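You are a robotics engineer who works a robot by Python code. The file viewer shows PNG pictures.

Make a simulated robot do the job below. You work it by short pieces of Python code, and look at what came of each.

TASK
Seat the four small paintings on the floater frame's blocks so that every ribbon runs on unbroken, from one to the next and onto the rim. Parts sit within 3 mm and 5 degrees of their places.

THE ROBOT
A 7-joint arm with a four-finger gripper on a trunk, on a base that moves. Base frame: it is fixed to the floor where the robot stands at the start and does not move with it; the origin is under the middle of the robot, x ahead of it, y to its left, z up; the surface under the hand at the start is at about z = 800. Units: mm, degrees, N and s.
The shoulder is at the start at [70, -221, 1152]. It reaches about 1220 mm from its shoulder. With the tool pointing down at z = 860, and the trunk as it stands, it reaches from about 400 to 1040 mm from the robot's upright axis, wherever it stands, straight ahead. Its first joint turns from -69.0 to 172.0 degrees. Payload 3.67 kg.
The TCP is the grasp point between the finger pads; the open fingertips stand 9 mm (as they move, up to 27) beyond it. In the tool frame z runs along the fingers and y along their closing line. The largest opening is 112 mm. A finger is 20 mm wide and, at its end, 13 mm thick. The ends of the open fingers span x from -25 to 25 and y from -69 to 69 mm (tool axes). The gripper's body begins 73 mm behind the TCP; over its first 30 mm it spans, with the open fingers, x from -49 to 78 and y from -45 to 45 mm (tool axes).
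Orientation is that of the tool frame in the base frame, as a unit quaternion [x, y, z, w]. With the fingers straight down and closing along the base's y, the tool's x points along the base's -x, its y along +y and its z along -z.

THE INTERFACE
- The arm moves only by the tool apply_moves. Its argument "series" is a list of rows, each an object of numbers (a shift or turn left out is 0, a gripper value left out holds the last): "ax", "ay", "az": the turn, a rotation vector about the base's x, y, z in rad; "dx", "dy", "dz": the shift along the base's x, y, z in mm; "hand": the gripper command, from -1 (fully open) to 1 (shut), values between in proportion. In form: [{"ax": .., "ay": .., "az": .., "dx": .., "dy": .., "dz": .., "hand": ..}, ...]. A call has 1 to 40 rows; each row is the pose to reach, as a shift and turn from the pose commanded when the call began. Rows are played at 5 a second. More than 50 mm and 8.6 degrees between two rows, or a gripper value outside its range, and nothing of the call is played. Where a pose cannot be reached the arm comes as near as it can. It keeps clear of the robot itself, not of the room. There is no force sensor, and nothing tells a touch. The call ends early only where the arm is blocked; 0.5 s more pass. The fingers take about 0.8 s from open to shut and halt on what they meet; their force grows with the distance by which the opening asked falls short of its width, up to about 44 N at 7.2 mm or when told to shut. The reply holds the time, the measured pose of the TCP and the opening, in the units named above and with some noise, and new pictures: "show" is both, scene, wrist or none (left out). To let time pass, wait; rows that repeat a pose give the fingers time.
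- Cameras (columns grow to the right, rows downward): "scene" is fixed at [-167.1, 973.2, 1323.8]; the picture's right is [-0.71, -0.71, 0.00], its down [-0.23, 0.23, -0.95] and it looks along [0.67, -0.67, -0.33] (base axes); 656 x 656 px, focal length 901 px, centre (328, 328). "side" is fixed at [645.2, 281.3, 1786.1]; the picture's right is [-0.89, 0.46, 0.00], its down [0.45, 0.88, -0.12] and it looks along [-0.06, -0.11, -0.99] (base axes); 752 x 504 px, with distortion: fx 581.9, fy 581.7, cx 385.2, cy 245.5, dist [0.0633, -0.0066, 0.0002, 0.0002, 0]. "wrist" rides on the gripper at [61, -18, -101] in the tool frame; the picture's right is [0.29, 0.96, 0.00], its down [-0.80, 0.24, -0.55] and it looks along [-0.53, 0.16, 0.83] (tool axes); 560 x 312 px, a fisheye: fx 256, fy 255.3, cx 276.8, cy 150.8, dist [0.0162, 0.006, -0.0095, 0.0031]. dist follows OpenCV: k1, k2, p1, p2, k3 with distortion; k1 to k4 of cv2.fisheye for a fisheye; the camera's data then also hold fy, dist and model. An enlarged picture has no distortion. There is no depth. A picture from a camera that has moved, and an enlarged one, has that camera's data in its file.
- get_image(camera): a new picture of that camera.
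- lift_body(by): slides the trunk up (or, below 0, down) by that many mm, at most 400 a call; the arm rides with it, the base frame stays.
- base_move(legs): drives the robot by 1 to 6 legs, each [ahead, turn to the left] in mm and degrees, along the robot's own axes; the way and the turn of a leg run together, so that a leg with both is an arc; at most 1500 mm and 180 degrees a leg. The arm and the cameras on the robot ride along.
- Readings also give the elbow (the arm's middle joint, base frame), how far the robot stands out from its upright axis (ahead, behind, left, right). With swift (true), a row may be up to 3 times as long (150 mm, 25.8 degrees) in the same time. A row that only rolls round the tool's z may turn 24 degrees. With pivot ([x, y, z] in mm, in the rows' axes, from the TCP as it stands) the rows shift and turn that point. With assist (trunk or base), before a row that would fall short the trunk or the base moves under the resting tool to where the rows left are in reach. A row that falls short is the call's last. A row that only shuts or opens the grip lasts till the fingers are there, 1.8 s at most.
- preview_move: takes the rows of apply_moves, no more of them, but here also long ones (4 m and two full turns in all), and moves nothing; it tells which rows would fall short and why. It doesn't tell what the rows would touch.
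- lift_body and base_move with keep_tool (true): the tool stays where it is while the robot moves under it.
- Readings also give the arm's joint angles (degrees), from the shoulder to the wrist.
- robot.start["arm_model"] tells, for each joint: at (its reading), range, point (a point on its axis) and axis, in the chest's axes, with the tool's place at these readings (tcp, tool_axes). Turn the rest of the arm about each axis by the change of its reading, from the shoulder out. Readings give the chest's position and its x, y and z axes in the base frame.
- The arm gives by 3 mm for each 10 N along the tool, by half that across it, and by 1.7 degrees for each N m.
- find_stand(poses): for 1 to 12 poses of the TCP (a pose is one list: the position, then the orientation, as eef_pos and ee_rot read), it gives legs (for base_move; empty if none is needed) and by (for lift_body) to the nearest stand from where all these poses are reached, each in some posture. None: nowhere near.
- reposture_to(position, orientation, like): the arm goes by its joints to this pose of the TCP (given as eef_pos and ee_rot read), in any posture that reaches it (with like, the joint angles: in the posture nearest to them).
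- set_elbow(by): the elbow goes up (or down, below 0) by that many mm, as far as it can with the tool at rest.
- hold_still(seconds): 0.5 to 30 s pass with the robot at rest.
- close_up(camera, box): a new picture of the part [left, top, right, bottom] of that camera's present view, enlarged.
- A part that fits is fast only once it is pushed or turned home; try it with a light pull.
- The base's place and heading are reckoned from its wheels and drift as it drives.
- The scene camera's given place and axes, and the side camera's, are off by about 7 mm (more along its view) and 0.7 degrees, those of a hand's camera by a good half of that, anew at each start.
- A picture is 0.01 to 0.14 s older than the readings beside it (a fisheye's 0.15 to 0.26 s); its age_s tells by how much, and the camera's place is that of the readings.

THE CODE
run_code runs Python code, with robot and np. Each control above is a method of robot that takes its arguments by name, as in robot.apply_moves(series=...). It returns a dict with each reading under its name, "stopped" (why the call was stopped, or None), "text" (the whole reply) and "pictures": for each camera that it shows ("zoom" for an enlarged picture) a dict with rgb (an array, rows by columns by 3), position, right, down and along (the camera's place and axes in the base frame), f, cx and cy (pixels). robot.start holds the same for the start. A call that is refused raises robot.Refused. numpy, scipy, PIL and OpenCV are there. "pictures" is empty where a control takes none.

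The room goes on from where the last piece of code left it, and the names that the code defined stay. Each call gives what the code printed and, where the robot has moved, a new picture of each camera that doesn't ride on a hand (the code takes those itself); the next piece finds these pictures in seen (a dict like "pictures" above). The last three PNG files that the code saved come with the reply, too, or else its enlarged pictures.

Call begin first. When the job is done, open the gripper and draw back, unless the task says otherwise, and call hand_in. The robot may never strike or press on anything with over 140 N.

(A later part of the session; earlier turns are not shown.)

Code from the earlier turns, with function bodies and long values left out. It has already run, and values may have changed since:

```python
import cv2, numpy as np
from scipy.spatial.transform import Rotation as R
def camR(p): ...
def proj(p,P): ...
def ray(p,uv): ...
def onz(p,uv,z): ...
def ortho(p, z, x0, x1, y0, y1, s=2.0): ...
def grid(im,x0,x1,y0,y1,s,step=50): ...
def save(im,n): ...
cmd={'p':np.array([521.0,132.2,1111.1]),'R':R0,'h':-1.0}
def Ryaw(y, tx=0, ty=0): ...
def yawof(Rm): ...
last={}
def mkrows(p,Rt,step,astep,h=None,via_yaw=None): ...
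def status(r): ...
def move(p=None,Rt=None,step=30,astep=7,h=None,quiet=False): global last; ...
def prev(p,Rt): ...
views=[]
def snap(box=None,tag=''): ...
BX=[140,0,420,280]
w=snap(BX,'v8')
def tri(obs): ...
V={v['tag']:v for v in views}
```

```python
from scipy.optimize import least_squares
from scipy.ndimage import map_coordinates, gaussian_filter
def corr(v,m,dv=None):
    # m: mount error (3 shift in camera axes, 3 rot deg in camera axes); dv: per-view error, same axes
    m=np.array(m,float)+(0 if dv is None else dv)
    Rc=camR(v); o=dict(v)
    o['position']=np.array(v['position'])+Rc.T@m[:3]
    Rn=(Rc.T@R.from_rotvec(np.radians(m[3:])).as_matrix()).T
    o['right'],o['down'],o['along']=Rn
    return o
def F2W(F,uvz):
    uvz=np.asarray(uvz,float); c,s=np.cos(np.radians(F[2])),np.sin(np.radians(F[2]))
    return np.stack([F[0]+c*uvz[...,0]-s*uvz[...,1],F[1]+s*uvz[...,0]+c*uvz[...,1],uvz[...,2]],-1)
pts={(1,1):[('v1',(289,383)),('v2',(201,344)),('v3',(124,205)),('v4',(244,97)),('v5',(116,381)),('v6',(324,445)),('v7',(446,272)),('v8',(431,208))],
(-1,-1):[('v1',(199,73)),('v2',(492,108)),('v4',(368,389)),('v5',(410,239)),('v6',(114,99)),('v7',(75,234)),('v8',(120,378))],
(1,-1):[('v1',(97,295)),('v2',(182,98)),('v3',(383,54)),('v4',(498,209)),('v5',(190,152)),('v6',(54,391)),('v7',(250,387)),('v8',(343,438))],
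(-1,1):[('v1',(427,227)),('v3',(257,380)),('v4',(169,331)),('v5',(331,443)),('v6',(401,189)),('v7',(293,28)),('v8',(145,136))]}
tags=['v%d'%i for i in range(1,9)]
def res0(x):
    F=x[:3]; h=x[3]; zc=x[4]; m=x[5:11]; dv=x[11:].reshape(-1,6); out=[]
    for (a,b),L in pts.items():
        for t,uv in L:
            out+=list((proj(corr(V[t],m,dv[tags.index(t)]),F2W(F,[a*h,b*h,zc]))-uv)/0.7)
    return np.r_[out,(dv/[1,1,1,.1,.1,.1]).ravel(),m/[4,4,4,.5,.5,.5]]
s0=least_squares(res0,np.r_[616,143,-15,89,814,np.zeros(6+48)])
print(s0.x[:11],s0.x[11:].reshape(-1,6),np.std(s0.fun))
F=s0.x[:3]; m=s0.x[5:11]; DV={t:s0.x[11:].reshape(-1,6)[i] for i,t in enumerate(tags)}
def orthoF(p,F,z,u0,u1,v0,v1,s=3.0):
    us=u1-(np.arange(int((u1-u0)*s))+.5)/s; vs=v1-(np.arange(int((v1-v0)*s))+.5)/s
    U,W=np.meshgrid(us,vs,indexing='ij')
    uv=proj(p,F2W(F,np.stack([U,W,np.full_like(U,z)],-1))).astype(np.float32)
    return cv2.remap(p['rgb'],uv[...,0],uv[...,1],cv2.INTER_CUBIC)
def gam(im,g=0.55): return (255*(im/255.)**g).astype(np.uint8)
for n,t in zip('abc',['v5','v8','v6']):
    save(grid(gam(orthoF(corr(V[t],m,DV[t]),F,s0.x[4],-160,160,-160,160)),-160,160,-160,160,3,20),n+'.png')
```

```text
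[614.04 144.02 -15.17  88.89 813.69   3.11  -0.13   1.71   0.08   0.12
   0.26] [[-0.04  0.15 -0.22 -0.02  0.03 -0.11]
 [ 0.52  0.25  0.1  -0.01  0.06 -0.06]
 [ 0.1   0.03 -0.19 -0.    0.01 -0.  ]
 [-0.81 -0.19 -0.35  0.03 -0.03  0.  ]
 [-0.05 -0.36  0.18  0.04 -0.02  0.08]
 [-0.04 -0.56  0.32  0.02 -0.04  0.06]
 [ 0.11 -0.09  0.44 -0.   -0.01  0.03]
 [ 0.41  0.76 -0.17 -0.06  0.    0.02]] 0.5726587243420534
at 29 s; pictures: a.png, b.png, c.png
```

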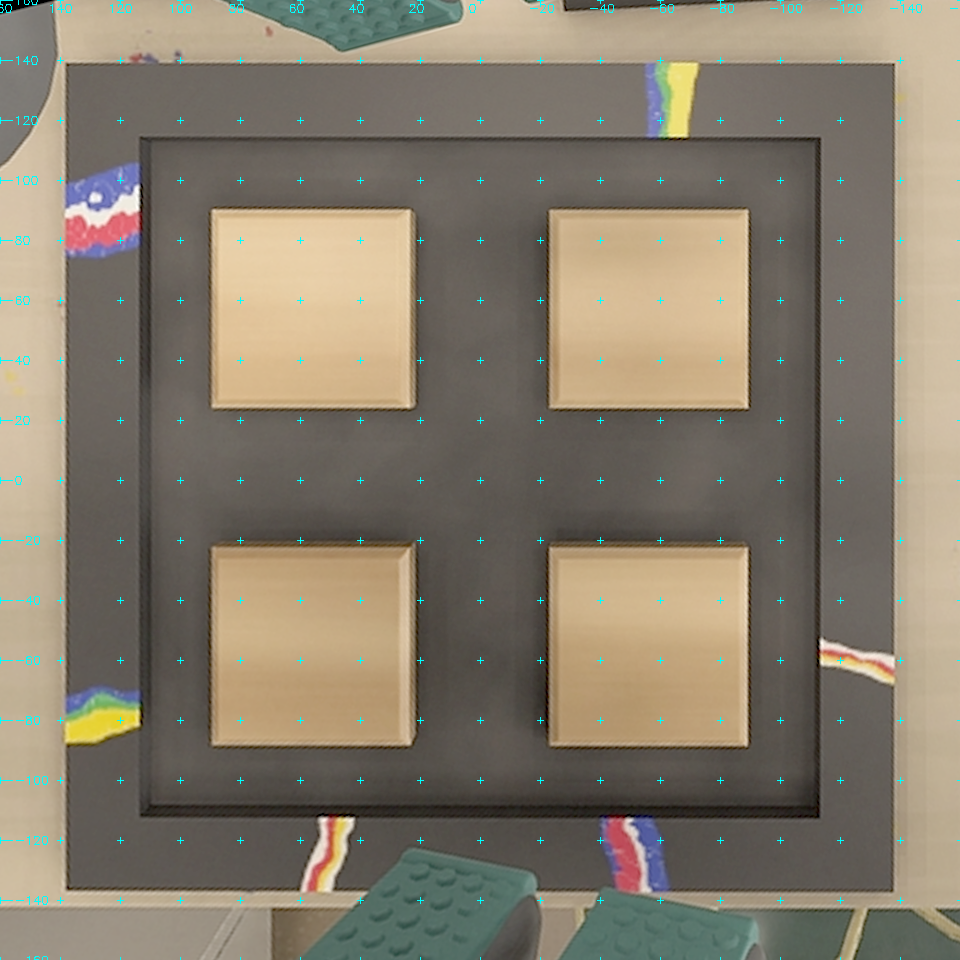

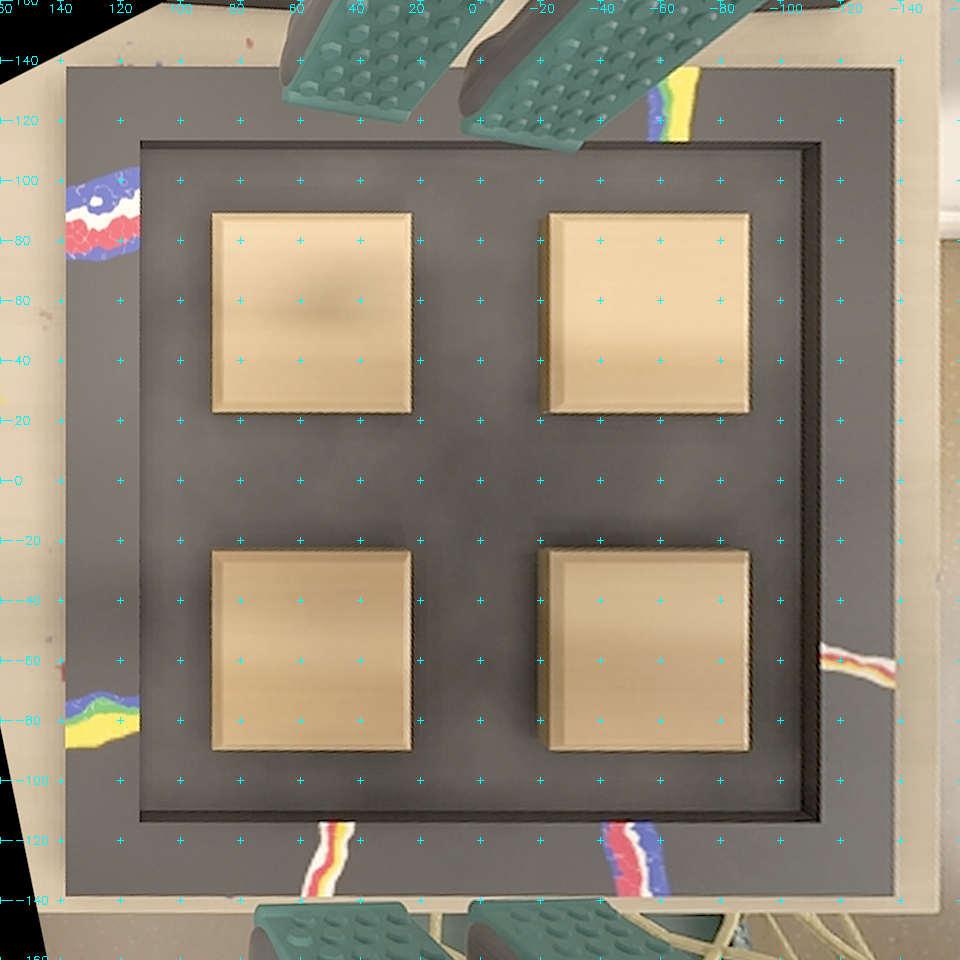

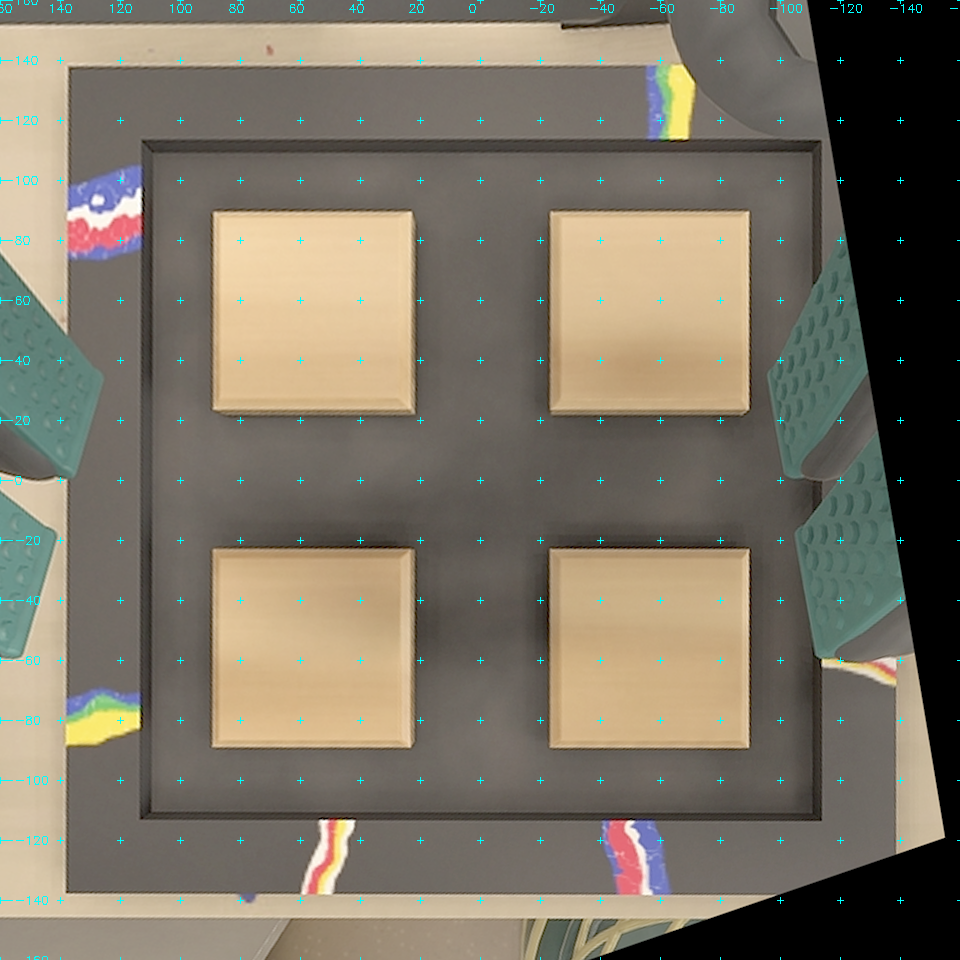

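```python
move([600,380,950],Ryaw(-15)); w=snap(BX,'A1'); save(w['rgb'],'a.png')
move([780,340,950],Ryaw(-15)); w=snap(BX,'B1'); save(w['rgb'],'b.png')
move([780,170,950],Ryaw(-15)); w=snap(BX,'C1'); save(w['rgb'],'c.png')
move([740,20,950],Ryaw(-15)); w=snap(BX,'D1')
```

```text
t 32.7 pos [600.4, 382.1, 950.3] err [0.4 2.1 0.3] yaw -15.2 rerr [-0.1   0.13 -0.17] open 112.3 j [123.9, -19.0, 56.7, 81.9, -44.1, -58.3, 92.0] stop None
A1 cam in tool [  61.52  -17.31 -102.47] along [-53.03  15.95  83.27] right [28.84 95.74  0.02] (560, 560, 3)
t 35.2 pos [779.0, 342.3, 952.0] err [-1.   2.3  2. ] yaw -15.3 rerr [ 0.03  0.23 -0.29] open 112.3 j [113.0, -17.2, 52.9, 59.0, -45.3, -68.8, 75.0] stop None
B1 cam in tool [  61.02  -18.73 -100.77] along [-53.18  15.95  83.17] right [28.82 95.75  0.05] (560, 560, 3)
t 37.5 pos [779.9, 172.8, 950.3] err [-0.1  2.8  0.3] yaw -15.2 rerr [ 0.24  0.08 -0.17] open 112.3 j [119.2, -0.9, 49.5, 80.4, -48.7, -61.0, 74.4] stop None
C1 cam in tool [  60.11  -18.96 -102.8 ] along [-53.14  15.69  83.25] right [28.52 95.86  0.14] (560, 560, 3)
t 39.8 pos [740.6, 22.9, 951.0] err [0.6 2.9 1. ] yaw -15.2 rerr [ 0.24  0.08 -0.17] open 112.3 j [125.3, 12.7, 44.2, 97.7, -53.1, -55.4, 73.8] stop None
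D1 cam in tool [  63.18  -19.08 -101.09] along [-53.1   15.98  83.22] right [28.75 95.78 -0.03] (560, 560, 3)
at 40 s; pictures: scene, side, a.png, b.png, c.png
```

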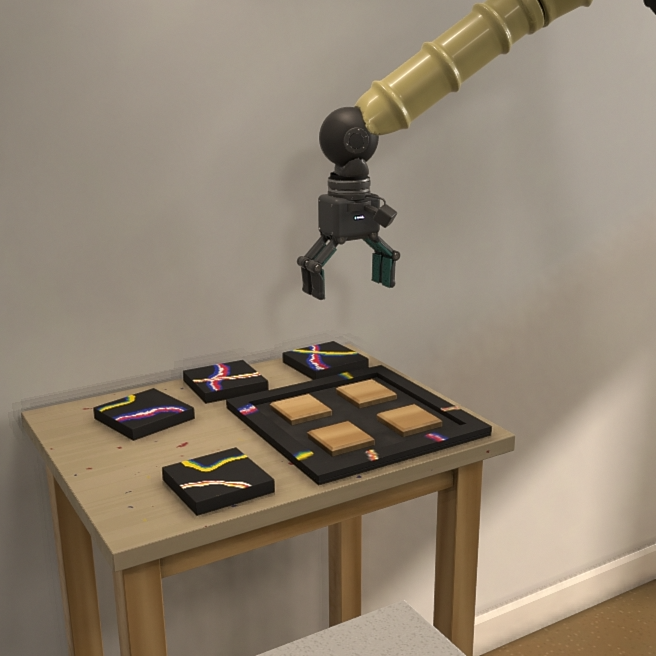

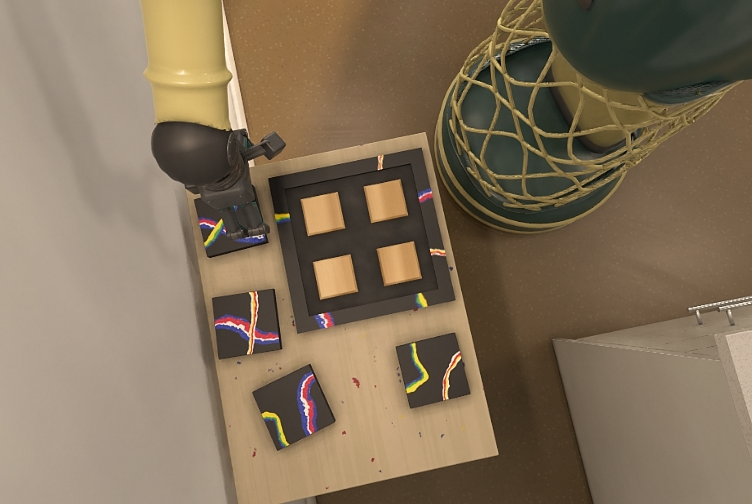

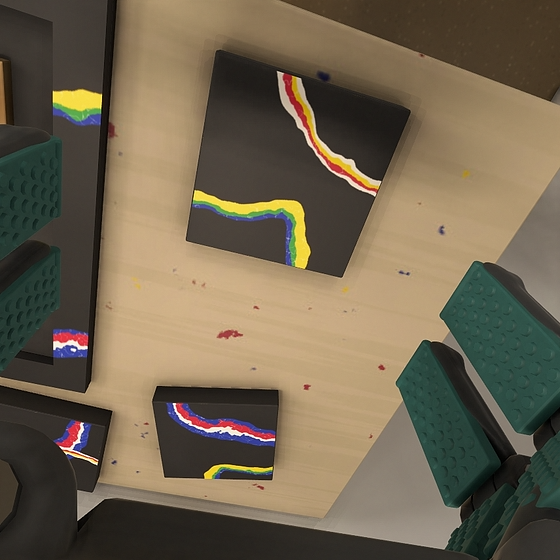

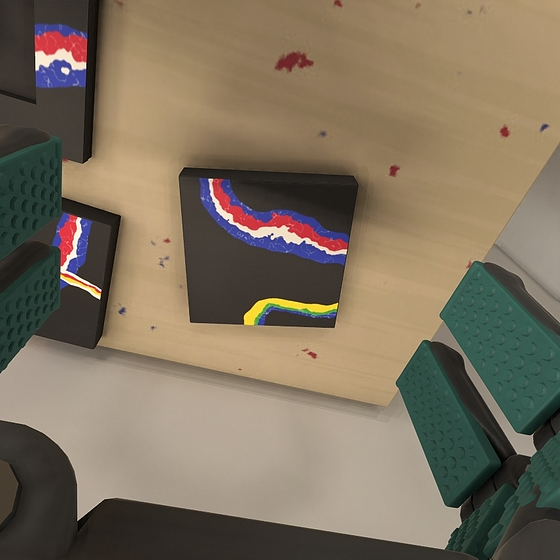

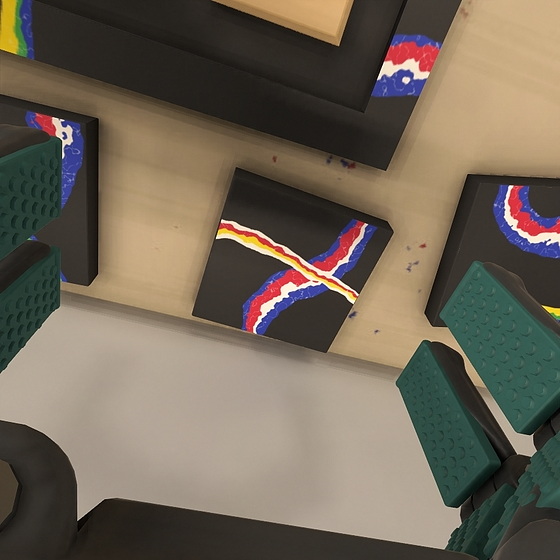

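```python
V={v['tag']:v for v in views}
def sq(cx,cy,yaw,h,z):
    # 4 sides: (P0,P1,outward normal)
    out=[]
    for k in range(4):
        a=np.radians(yaw+90*k); n=np.array([np.cos(a),np.sin(a),0]); t=np.array([-n[1],n[0],0]); c=np.array([cx,cy,z])+h*n
        out.append((c-h*t,c+h*t,n))
    return out
G=dict(fx=614.04,fy=144.02,fa=-15.17,pit=56,bh=33,zc=813.7,zf=804,ri=113,ro=138,zr=813.7,zt=797,ph=52,zp=815,
 Ax=610,Ay=400,Aa=-13,Bx=835,By=345,Ba=-1,Cx=848,Cy=185,Ca=-18,Dx=795,Dy=12,Da=-12)
def cellc(G,a,b): return F2W([G['fx'],G['fy'],G['fa']],[a*G['pit'],b*G['pit'],0])[:2]
def E(G):
    e={}
    for a in(1,-1):
        for b in(1,-1):
            c=cellc(G,a,b)
            for k,s in enumerate(sq(*c,G['fa'],G['bh'],G['zc'])): e['bc',a,b,k]=s
            for k,s in enumerate(sq(*c,G['fa'],G['bh'],G['zf'])): e['bf',a,b,k]=s
    for nm,h,z in(('ri','ri','zr'),('rf','ri','zf'),('ro','ro','zr'),('rt','ro','zt')):
        for k,s in enumerate(sq(G['fx'],G['fy'],G['fa'],G[h],G[z])): e[nm,k]=s
    for n in 'ABCD':
        for k,s in enumerate(sq(G[n+'x'],G[n+'y'],G[n+'a'],G['ph'],G['zp'])): e['pt',n,k]=s
        for k,s in enumerate(sq(G[n+'x'],G[n+'y'],G[n+'a'],G['ph'],G['zt'])): e['pb',n,k]=s
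    return e
# rough init of paintings
cv=lambda t: corr(V[t],m,DV.get(t))
for n,t,uv in (('A','A1',[(216,52),(410,112),(343,276),(187,240)]),('B','B1',[(179,176),(357,184),(335,327),(191,322)]),('C','C1',[(234,180),(393,232),(326,352),(193,315)])):
    X=onz(cv(t),uv,815); print(n,X.mean(0),np.linalg.norm(X-np.roll(X,1,0),axis=1),np.degrees(np.arctan2(*(X[3]-X[0]+X[2]-X[1])[1::-1])))
print(tri([(cv('A1'),(162,476)),(cv('B1'),(191,322))]),tri([(cv('A1'),(153,401)),(cv('B1'),(179,176))]),tri([(cv('A1'),(229,334)),(cv('B1'),(293,62))]))
save(V['D1']['rgb'],'a.png')
```

```text
A [605.96 394.87 815.  ] [104.09 105.13 103.29 104.87] -13.245409946822845
B [836.66 342.82 815.  ] [103.87 103.55 103.88 104.23] -1.0205644195438228
C [850.11 186.72 815.  ] [101.43 103.46 103.57 103.42] -18.444828015751114
(array([880.93, 289.95, 823.45]), [np.float64(1.9), np.float64(2.6)]) (array([781.2 , 293.62, 823.17]), [np.float64(0.2), np.float64(0.2)]) (array([726.07, 355.11, 805.51]), [np.float64(0.4), np.float64(0.5)])
at 40 s; pictures: a.png
```

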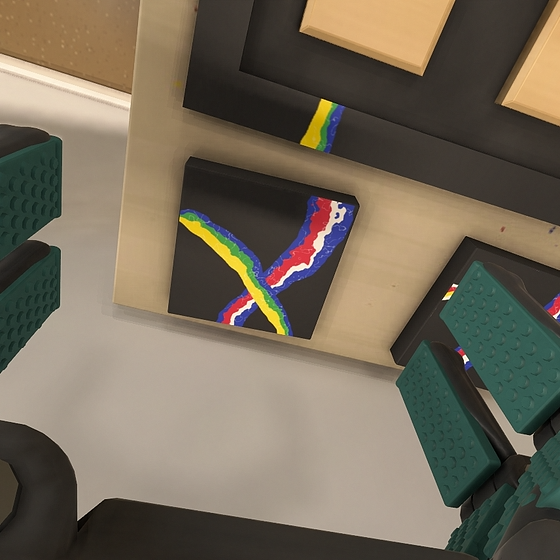

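```python
G.update(zt=801,zp=820,ph=50.5,zf=806)
for n,t,uv in (('A','A1',[(216,52),(410,112),(343,276),(187,240)]),('B','B1',[(179,176),(357,184),(335,327),(191,322)]),('C','C1',[(234,180),(393,232),(326,352),(193,315)]),('D','D1',[(186,164),(361,206),(310,339),(168,312)])):
    X=onz(cv(t),uv,820); G[n+'x'],G[n+'y']=X.mean(0)[:2]; G[n+'a']=np.degrees(np.arctan2(*(X[3]-X[0]+X[2]-X[1])[1::-1]))
# gripper mask for zoom box BX, open fingers
FM=np.zeros((560,560),np.uint8)
cv2.fillPoly(FM,[np.array([(0,118),(70,130),(70,310),(0,385)]),np.array([(0,410),(60,430),(85,490),(440,530),(385,380),(420,330),(435,300),(475,252),(560,285),(560,560),(0,560)])],1)
def boxes(G):
    bx=[(G[n+'x'],G[n+'y'],G[n+'a'],G['ph'],G['zt'],G['zp'],n) for n in 'ABCD']
    bx.append((G['fx'],G['fy'],G['fa'],G['ro'],G['zt'],G['zr'],'F')); return bx
def hull_mask(p,b,dil=7):
    P=np.array([s[0] for z in(b[4],b[5]) for s in sq(*b[:4],z)])
    mk=np.zeros(p['rgb'].shape[:2],np.uint8)
    if (((P-p['position'])@p['along'])<30).any(): return mk
    cv2.fillConvexPoly(mk,cv2.convexHull(proj(p,P).astype(np.int32)),1); return cv2.dilate(mk,np.ones((dil,dil)))
def findedge(p,P0,P1,n,pol,W,mask=None,N=14,thr=6,chan=None):
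    if 'L' not in p: p['L']=gaussian_filter(p['rgb'].astype(float).mean(2),0.7)
    L=p['L'] if chan is None else chan; H,Wd=L.shape
    ts=np.linspace(0.08,0.92,N); P=P0+(P1-P0)*ts[:,None]
    if (((P-p['position'])@p['along'])<20).any(): return np.zeros((0,2))
    uv=proj(p,P); d=uv[-1]-uv[0]; d/=np.linalg.norm(d); nn=np.array([-d[1],d[0]])
    if (proj(p,P[N//2]+n)-uv[N//2])@nn<0: nn=-nn
    ss=np.arange(-W-1,W+1.01,0.25); out=[]
    for q in uv:
        if not(W+3<q[0]<Wd-W-4 and W+3<q[1]<H-W-4): continue
        if mask is not None and mask[int(q[1]),int(q[0])]: continue
        pr=np.mean([map_coordinates(L,(q+ss[:,None]*nn+o*d).T[::-1],order=1) for o in(-2,-1,0,1,2)],0)
        g=(pr[4:]-pr[:-4])*pol; s2=ss[2:-2]; i=np.argmax(g)
        if g[i]<thr or i<2 or i>len(g)-3: continue
        a,b=max(0,i-5),min(len(g),i+6); ww=np.maximum(g[a:b]-0.5*g[i],0)
        out.append(q+nn*(ww@s2[a:b])/ww.sum())
    return np.array(out).reshape(-1,2)
def collect(p,G,W,fm=FM):
    e=E(G); o=p['position']; obs=[]; hm={b[6]:hull_mask(p,b) for b in boxes(G)}
    oth=lambda n: np.maximum.reduce([fm]+[v for k,v in hm.items() if k!=n])
    for key,(P0,P1,n) in e.items():
        mid=(P0+P1)/2; dv=o-mid; face=(dv@n)/dv[2]  # tan of view angle on the outer side
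        k=key[0]; uv=None
        if np.linalg.norm(dv)>420: continue
        if k=='bc' and -0.8<face<-0.02: uv=findedge(p,P0,P1,n,-1,W,fm)
        elif k=='bf' and face>0.4: uv=findedge(p,P0,P1,n,-1,min(W,2),fm,thr=4)
        elif k=='ri' and face<-0.25: uv=findedge(p,P0,P1,n,1,min(W,3),fm,N=24,thr=4)
        elif k=='ro' and face<-0.02: uv=findedge(p,P0,P1,n,1,W,oth('F'),N=24,thr=15)
        elif k=='rt' and face>0.05: uv=findedge(p,P0,P1,n,1,W,oth('F'),N=24,thr=15)
        elif k=='pt' and face<-0.02: uv=findedge(p,P0,P1,n,1,W,oth(key[1]),thr=12)
        elif k=='pb' and face>0.05: uv=findedge(p,P0,P1,n,1,W,oth(key[1]),thr=12)
        if uv is not None and len(uv)>=3: obs.append((key,uv))
    return obs
def lres(p,e,obs):
    out=[]
    for key,uv in obs:
        a,b=proj(p,np.array(e[key][:2])); d=(b-a)/np.linalg.norm(b-a); out.append((uv-a)@np.array([-d[1],d[0]]))
    return np.concatenate(out) if out else np.zeros(0)
def BA(tags,W,free):
    global m
    OB={t:collect(corr(V[t],m,DV.get(t)),G,W) for t in tags}
    nf=len(free)
    def f(x):
        g=dict(G); g.update(zip(free,x[:nf])); e=E(g); mm=x[nf:nf+6]; dv=x[nf+6:].reshape(-1,6)
        r=np.concatenate([lres(corr(V[t],mm,dv[i]),e,OB[t]) for i,t in enumerate(tags)])/0.5
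        r=np.sign(r)*np.sqrt(2*(np.sqrt(1+r*r)-1))
        return np.r_[r,(dv/[.5,.5,.5,.06,.06,.06]).ravel(),mm/[4,4,4,.5,.5,.5]]
    x0=np.r_[[G[k] for k in free],m,np.concatenate([DV.get(t,np.zeros(6)) for t in tags])]
    s=least_squares(f,x0,max_nfev=8,x_scale=1.0)
    G.update(zip(free,s.x[:nf])); m=s.x[nf:nf+6]
    for i,t in enumerate(tags): DV[t]=s.x[nf+6:].reshape(-1,6)[i]
    print('rms',np.std(s.fun),len(s.fun),{k:round(float(v),2) for k,v in G.items()},m); return OB
import time; t0=time.time()
tags=list(V)
OB=BA(tags,7,list(G)); print(time.time()-t0)
OB=BA(tags,3,list(G))
for t in tags: print(t,DV[t],np.std(lres(cv(t),E(G),OB[t])))
```

```text
rms 0.3466159347605689 2926 {'fx': 614.44, 'fy': 144.43, 'fa': -14.97, 'pit': 55.1, 'bh': 32.37, 'zc': 815.27, 'zf': 807.82, 'ri': 111.2, 'ro': 135.28, 'zr': 815.4, 'zt': 801.72, 'ph': 50.92, 'zp': 818.98, 'Ax': 606.32, 'Ay': 394.31, 'Aa': -13.39, 'Bx': 835.93, 'By': 343.35, 'Ba': -1.26, 'Cx': 847.58, 'Cy': 186.6, 'Ca': -18.17, 'Dx': 798.06, 'Dy': 17.55, 'Da': -12.0} [ 3.13 -0.19  5.84 -0.04  0.24  0.05]
12.962586879730225
rms 0.23012414280868987 3000 {'fx': 614.45, 'fy': 144.45, 'fa': -14.98, 'pit': 55.07, 'bh': 32.35, 'zc': 815.44, 'zf': 807.97, 'ri': 111.12, 'ro': 135.18, 'zr': 815.59, 'zt': 801.78, 'ph': 50.93, 'zp': 819.01, 'Ax': 606.41, 'Ay': 394.41, 'Aa': -13.39, 'Bx': 835.95, 'By': 343.46, 'Ba': -1.26, 'Cx': 847.59, 'Cy': 186.66, 'Ca': -18.17, 'Dx': 798.05, 'Dy': 17.59, 'Da': -12.01} [ 3.11 -0.15  5.86 -0.04  0.25  0.06]
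v0 [-0.36  0.54 -1.3  -0.03  0.02 -0.05] 0.0645757215664052
v1 [-0.06  0.09  0.85 -0.    0.02  0.  ] 0.064976824646377
v2 [ 0.73  0.64 -0.71  0.    0.02 -0.01] 0.1927974271828875
v3 [ 0.06 -0.32  0.19 -0.03 -0.07  0.06] 0.1014771551081204
v4 [-0.35 -0.34 -0.31  0.02 -0.02 -0.06] 0.1756927374026055
v5 [-0.29 -0.08  1.04  0.05 -0.04  0.05] 0.05164208574526581
v6 [-0.35 -0.98 -0.14 -0.02 -0.    0.03] 0.04642843200800845
v7 [-0.06 -0.06 -0.13 -0.    0.07 -0.04] 0.058109292806323924
v8 [ 0.34  0.5  -0.12 -0.03 -0.01  0.  ] 0.16919116083017594
A1 [ 0.1  -0.39  1.48  0.04  0.01  0.  ] 0.13907048552656082
B1 [ 0.33  0.15 -0.31 -0.01  0.01  0.02] 0.10712425812867069
C1 [-0.1  -0.43 -0.35  0.    0.03 -0.04] 0.20769978572096653
D1 [ 0.05  0.68 -0.1  -0.01 -0.04  0.05] 0.07708682016379728
at 40 s; pictures: none, as the robot has not moved
```

```python
move([G['Ax'],G['Ay'],900],Ryaw(G['Aa']))
w=snap([60,20,500,265],'f112'); save(w['rgb'],'a.png')
def hand(h,n=3):
    global last
    last=robot.apply_moves(series=[{'hand':float(h)}]*n); cmd['h']=h; print('opening',last['opening'],last['stopped']); return last
hand(1-2*102/112)
w=snap([60,20,500,265],'f102'); save(w['rgb'],'b.png')
zs=robot.close_up(camera='scene',box=[140,340,320,520])['pictures']['zoom']; save(zs['rgb'],'c.png')
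hand(-1)
```

```text
t 43.8 pos [605.2, 396.6, 899.6] err [-1.21  2.19 -0.4 ] yaw -13.6 rerr [-0.11  0.01 -0.16] open 112.3 j [116.3, -19.5, 58.4, 79.0, -52.7, -59.8, 94.2] stop None
f112 cam in tool [  60.53  -18.71 -102.18] along [-52.99  16.32  83.22] right [29.13 95.67 -0.21] (560, 560, 3)
opening 102.3 None
f102 cam in tool [  60.5   -18.81 -102.28] along [-52.97  16.3   83.23] right [29.12 95.67 -0.21] (560, 560, 3)
opening 112.0 None
at 47 s; pictures: scene, side, a.png, b.png, c.png
```

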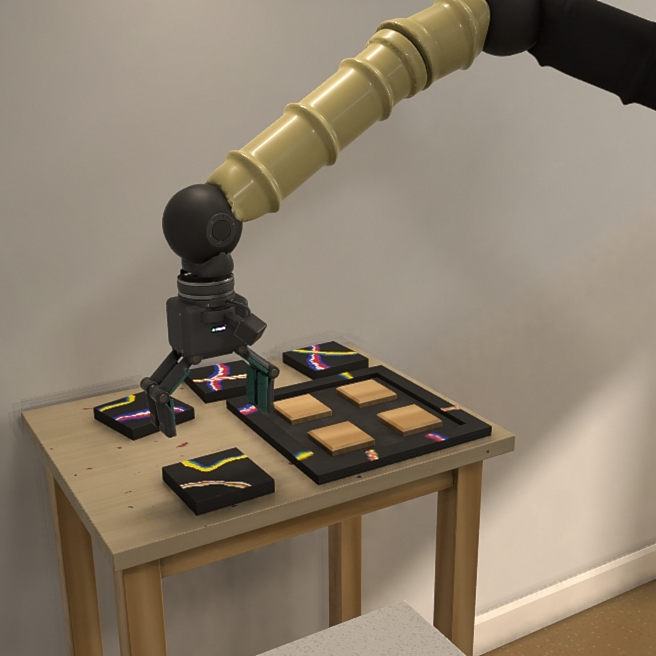

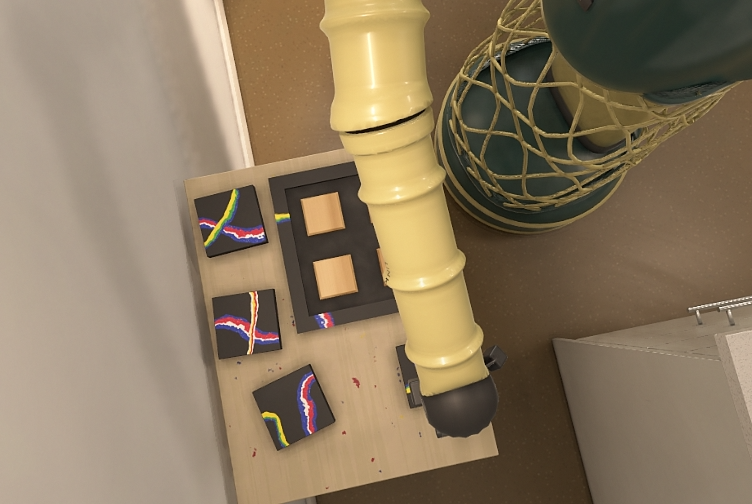

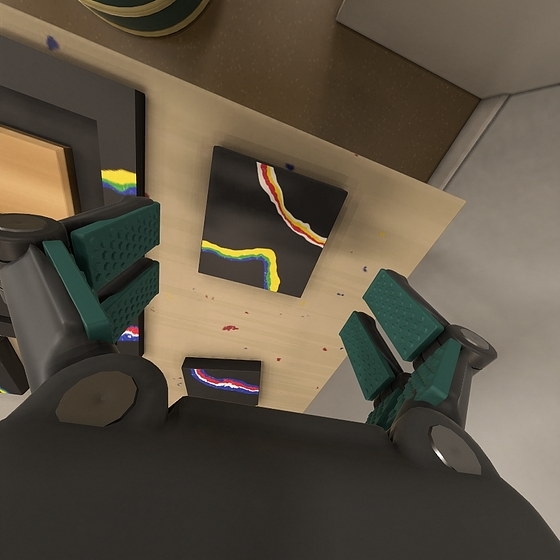

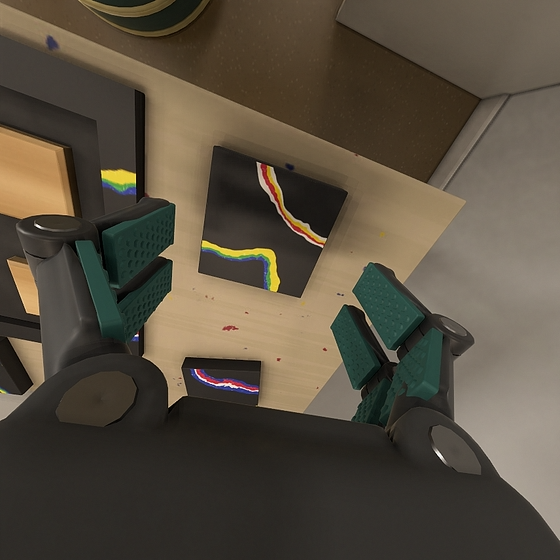

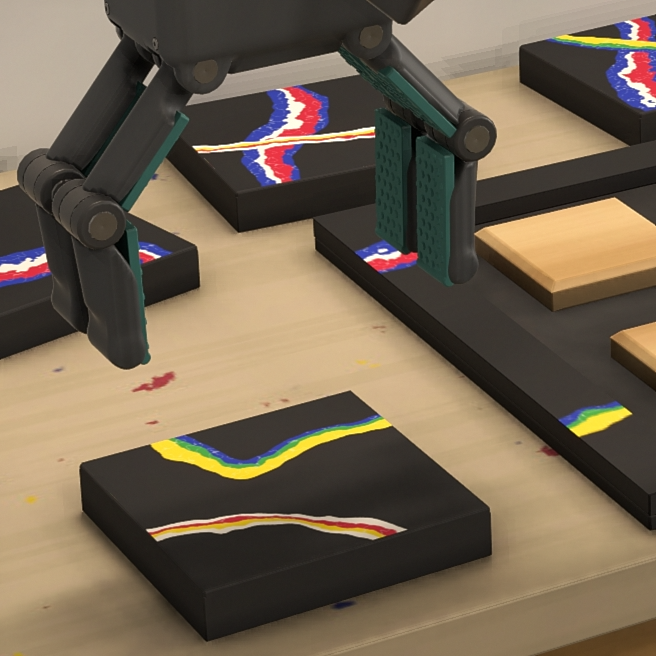

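```python
V={v['tag']:v for v in views}
# nominal camera in tool: mean over the views
pc=np.mean([R.from_quat(v['q']).inv().apply(v['position']-v['tcp']) for v in views],0)
Rct=R.from_matrix([R.from_quat(v['q']).as_matrix().T@camR(v).T for v in views]).mean()
print(pc,Rct.as_matrix().T)
def intool(v,mm):
    o=dict(v); o['position']=pc; o['right'],o['down'],o['along']=Rct.as_matrix().T; return corr(o,mm)
print('cam in tool',intool(V['v1'],m)['position'])
def hit(p,uv,ax,val):
    d=ray(p,uv); return p['position']+d*((val-p['position'][ax])/d[:,ax])[:,None]
for t,L,Rr in (('v1',[(62,138),(60,217),(60,248),(58,305)],[(481,262),(440,314),(431,341),(396,381)]),('f112',[(160,205),(159,244),(159,263),(159,292)],[(386,270),(363,298),(356,312),(339,334)]),('f102',[(175,205),(174,242),(172,260),(171,288)],[(370,263),(352,291),(345,305),(331,326)])):
    p=intool(V[t],m); o=V[t]['open']/2
    print(t,o); print(hit(p,L,1,-o)); print(hit(p,Rr,1,o))
hand(1-2*102/112)
w=snap([140,40,200,130],'tl'); save(w['rgb'],'a.png')
w=snap([340,100,440,200],'tr'); save(w['rgb'],'b.png')
hand(-1)
```

```text
[  61.03  -18.25 -101.32] [[ 0.29  0.96 -0.  ]
 [-0.8   0.24 -0.55]
 [-0.53  0.16  0.83]]
cam in tool [ 58.93 -14.36 -96.36]
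v1 56.15
[[ 25.53 -56.15   6.34]
 [  5.13 -56.15   5.77]
 [ -4.37 -56.15   6.02]
 [-23.55 -56.15   5.13]]
[[ 26.58  56.15   2.72]
 [  6.36  56.15   5.51]
 [ -1.64  56.15   1.83]
 [-23.41  56.15   5.77]]
f112 56.15
[[ 24.46 -56.15   6.4 ]
 [  5.6  -56.15   5.86]
 [ -5.3  -56.15   6.16]
 [-24.54 -56.15   6.67]]
[[ 26.81  56.15   1.26]
 [  6.25  56.15   4.57]
 [ -2.97  56.15   2.85]
 [-23.77  56.15   5.04]]
f102 51.15
[[ 25.08 -51.15  10.56]
 [  5.87 -51.15  11.79]
 [ -3.99 -51.15  10.2 ]
 [-22.97 -51.15  10.82]]
[[ 25.43  51.15   9.12]
 [  6.02  51.15  10.02]
 [ -3.64  51.15   8.64]
 [-22.62  51.15   9.86]]
opening 102.0 None
tl cam in tool [  61.05  -19.53 -103.45] along [-53.06  16.28  83.19] right [29.16 95.65 -0.13] (560, 560, 3)
tr cam in tool [  61.05  -19.53 -103.45] along [-53.06  16.28  83.19] right [29.16 95.65 -0.13] (560, 560, 3)
opening 111.9 None
at 50 s; pictures: scene, side, a.png, b.png
```

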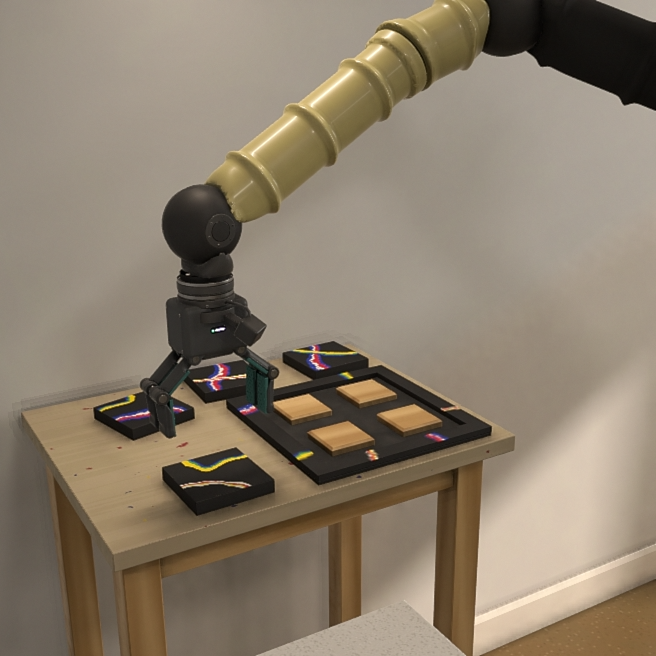

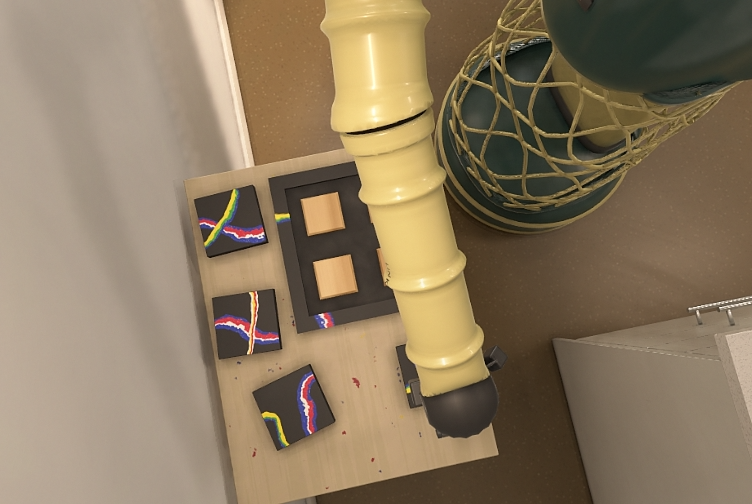

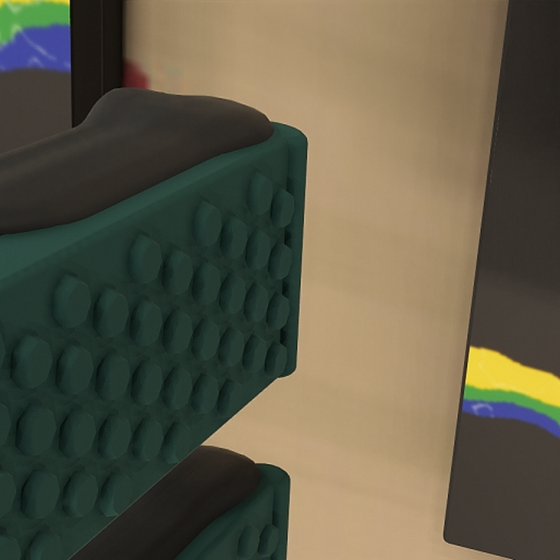

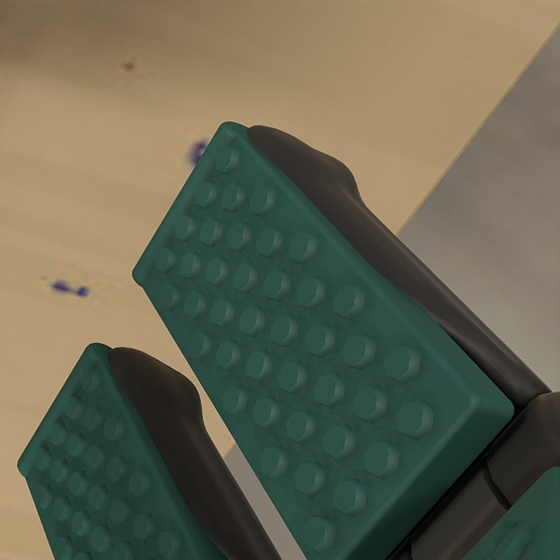

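```python
RAW=dict(robot.get_image(camera='wrist')['pictures']['wrist'])
RM=np.zeros((312,560),np.uint8)
cv2.fillPoly(RM,[np.array([(28,83),(140,46),(176,50),(176,175),(135,215),(172,254),(372,274),(342,195),(342,162),(372,116),(407,116),(487,183),(492,215),(474,265),(495,312),(0,312),(0,268),(55,232)])],1)
def fmask(v):
    H,W=v['rgb'].shape[:2]; uu,vv=np.meshgrid(np.arange(W),np.arange(H))
    d=ray(v,np.stack([uu,vv],-1))@camR(v).T
    rr=dict(RAW); rr['position']=np.zeros(3); rr['right'],rr['down'],rr['along']=np.eye(3)
    uv=proj(rr,d).reshape(H,W,2).astype(np.float32)
    return cv2.remap(RM,uv[...,0],uv[...,1],cv2.INTER_NEAREST,borderValue=0)
_fm={}
def getfm(v):
    k=(v['f'],v['cx'],v['cy'])
    if k not in _fm: _fm[k]=fmask(v)
    return _fm[k]
CT=intool(V['v1'],m)  # true camera in tool
def toolpose(p):
    Rm=R.from_matrix(camR(p).T@camR(CT)); return p['position']-Rm.apply(CT['position']),Rm
def shots(boxs=([140,0,420,280],[20,0,280,260],[280,0,540,260])):
    r=robot.hold_still(seconds=0.5); out=[]
    for b in boxs:
        w=dict(robot.close_up(camera='wrist',box=b)['pictures']['zoom']); w['tcp']=np.array(r['eef_pos']); w['q']=np.array(r['ee_rot']); w['open']=r['opening']; out.append(w)
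    return out
def draw(p,obs,e):
    im=gam(p['rgb'],0.7).copy()
    for key,uv in obs:
        a,b=proj(p,np.array(e[key][:2])); cv2.line(im,tuple(np.round(a*8).astype(int)),tuple(np.round(b*8).astype(int)),(0,255,255),1,cv2.LINE_AA,3)
        for q in uv: cv2.circle(im,tuple(np.round(q).astype(int)),1,(255,0,0),-1)
    return im
def locate(S,coll=None,Ws=(9,4,2.5),e=None,name='a.png'):
    coll=coll or (lambda p,W:collect(p,G,W,getfm(p))); e=e or E(G); dv=np.zeros(6)
    for W in Ws:
        OBs=[coll(corr(v,m,dv),W) for v in S]
        def f(x):
            r=np.concatenate([lres(corr(v,m,x),e,o) for v,o in zip(S,OBs)])/0.5
            return np.r_[np.sign(r)*np.sqrt(2*(np.sqrt(1+r*r)-1)),x/[2,2,2,.15,.15,.15]]
        s=least_squares(f,dv); dv=s.x
    P=[corr(v,m,dv) for v in S]; tp,Rm=toolpose(P[0])
    print('n',len(s.fun),'rms %.2f'%(np.std(s.fun)/2),'dv',dv,'\n true tcp',tp,'yaw %.2f'%yawof(Rm),'zaxis',np.degrees(Rm.apply([0,0,1])[:2]),'| read',S[0]['tcp'],'cmd',cmd['p'])
    if name: save(np.hstack([draw(p,o,e) for p,o in zip(P,OBs)]),name)
    return P,tp,Rm
move([G['Ax']+1,G['Ay']-2,850],Ryaw(G['Aa']),step=20)
S=shots(); P,tp,Rm=locate(S)
```

```text
t 51.3 pos [606.9, 394.7, 849.7] err [-0.51  2.29 -0.3 ] yaw -13.6 rerr [-0.1   0.13 -0.16] open 111.9 j [110.6, -19.6, 57.8, 78.3, -58.4, -58.8, 96.4] stop None
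n 160 rms 0.18 dv [ 1.05  0.89  0.68 -0.18  0.07  0.06] 
 true tcp [607.07 395.07 849.92] yaw -13.37 zaxis [0.02 0.07] | read [606.7 394.6 850.1] cmd [607.41 392.41 850.  ]
at 52 s; pictures: scene, side, a.png
```

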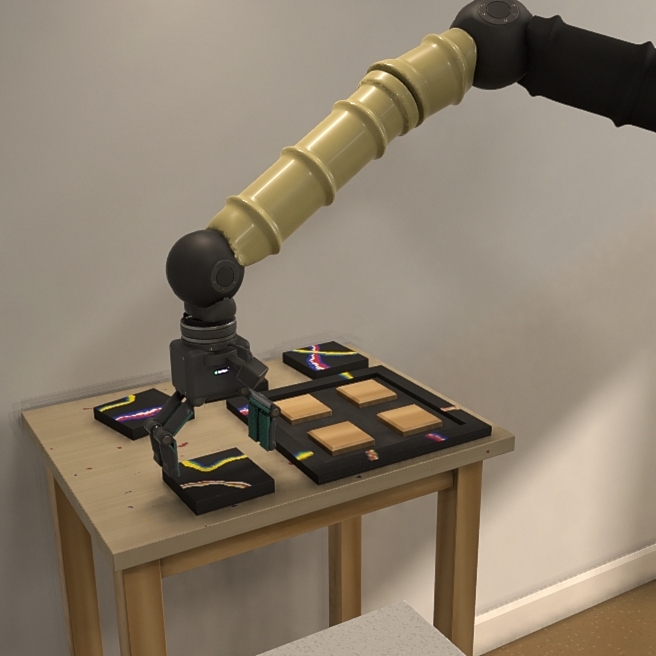

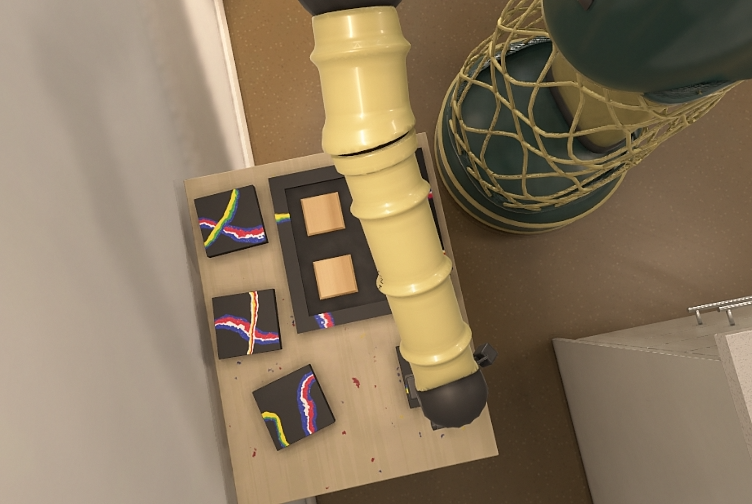

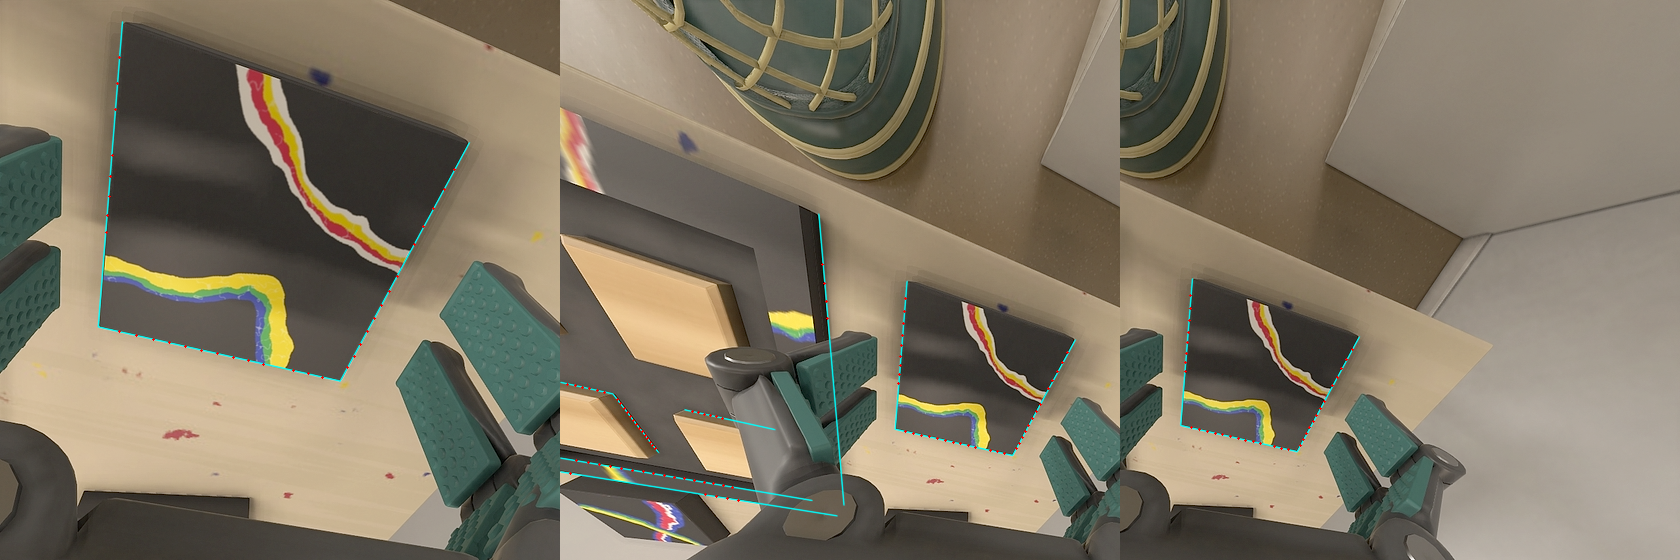

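```python
def nudge(target,yaw,tp,Rm,step=8,quiet=True):
    d=np.array(target)-tp; dR=Ryaw(yaw)*Rm.inv()
    return move(cmd['p']+d,dR*cmd['R'],step=step,quiet=quiet)
nudge([G['Ax'],G['Ay'],827],G['Aa'],tp,Rm)
S=shots(); P,tp,Rm=locate(S)
save(robot.close_up(camera='scene',box=[150,410,290,550])['pictures']['zoom']['rgb'],'b.png')
```

```text
n 124 rms 0.16 dv [ 0.38  0.71  1.27 -0.02  0.03  0.01] 
 true tcp [606.54 393.61 827.13] yaw -13.44 zaxis [-0.07 -0.06] | read [606.9 393.6 827.7] cmd [606.74 391.74 827.08]
at 53 s; pictures: scene, side, a.png, b.png
```

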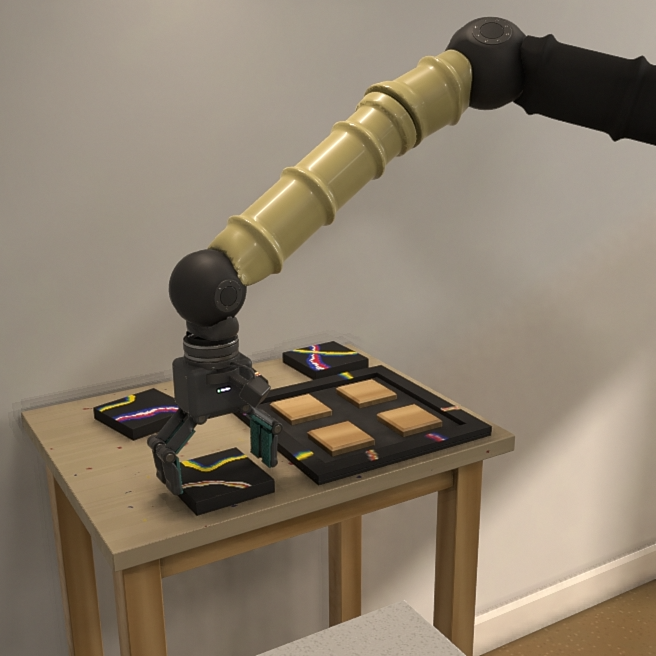

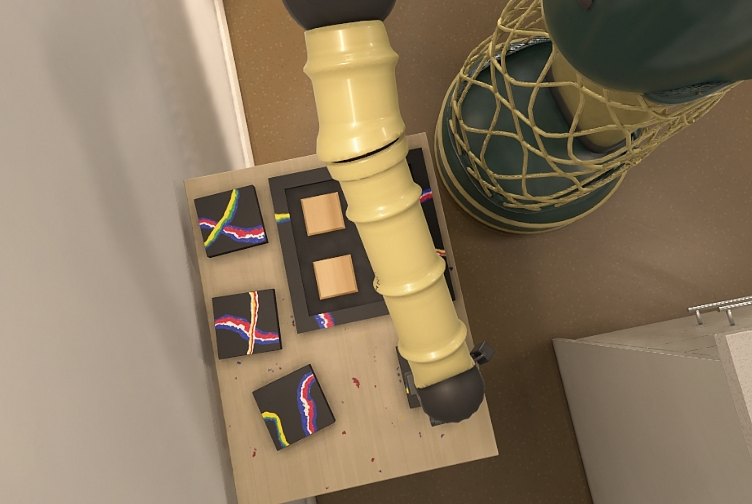

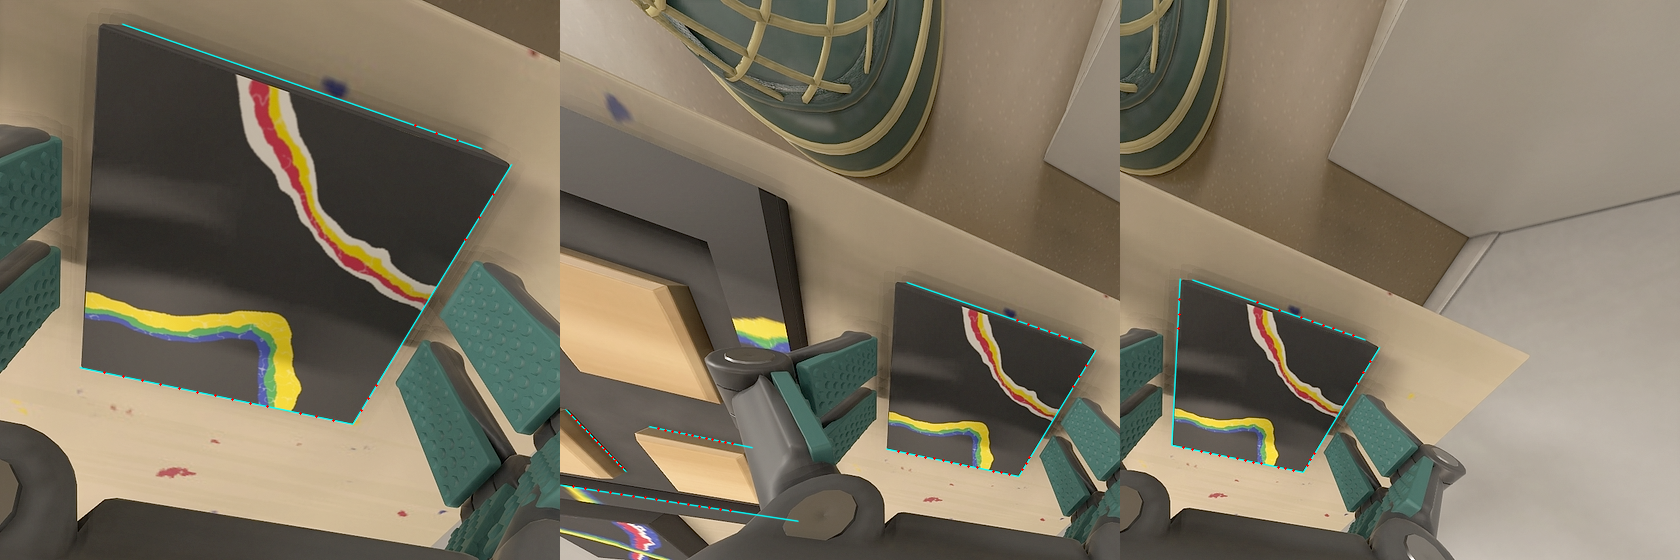

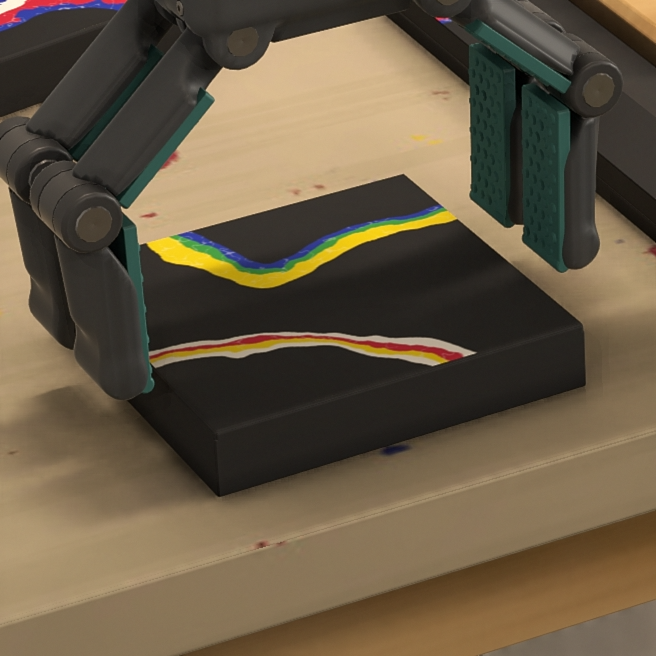

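```python
nudge([G['Ax'],G['Ay'],824.2],G['Aa'],tp,Rm)
def hw(o): return 1-2*o/112
r=robot.apply_moves(series=[{'hand':hw(o)} for o in (107,103,100,97,96,96)]); print(r['opening'],r['eef_pos'])
S=shots(); P,tp,Rm=locate(S)
save(robot.close_up(camera='scene',box=[160,420,280,530])['pictures']['zoom']['rgb'],'b.png')
```

```text
102.1 [605.2, 394.5, 824.6]
n 133 rms 0.19 dv [ 0.51  0.05  0.56  0.06  0.07 -0.01] 
 true tcp [606.75 394.41 824.32] yaw -13.45 zaxis [-0.1  -0.09] | read [605.3 394.5 824.6] cmd [606.61 392.53 824.15]
at 56 s; pictures: scene, side, a.png, b.png
```

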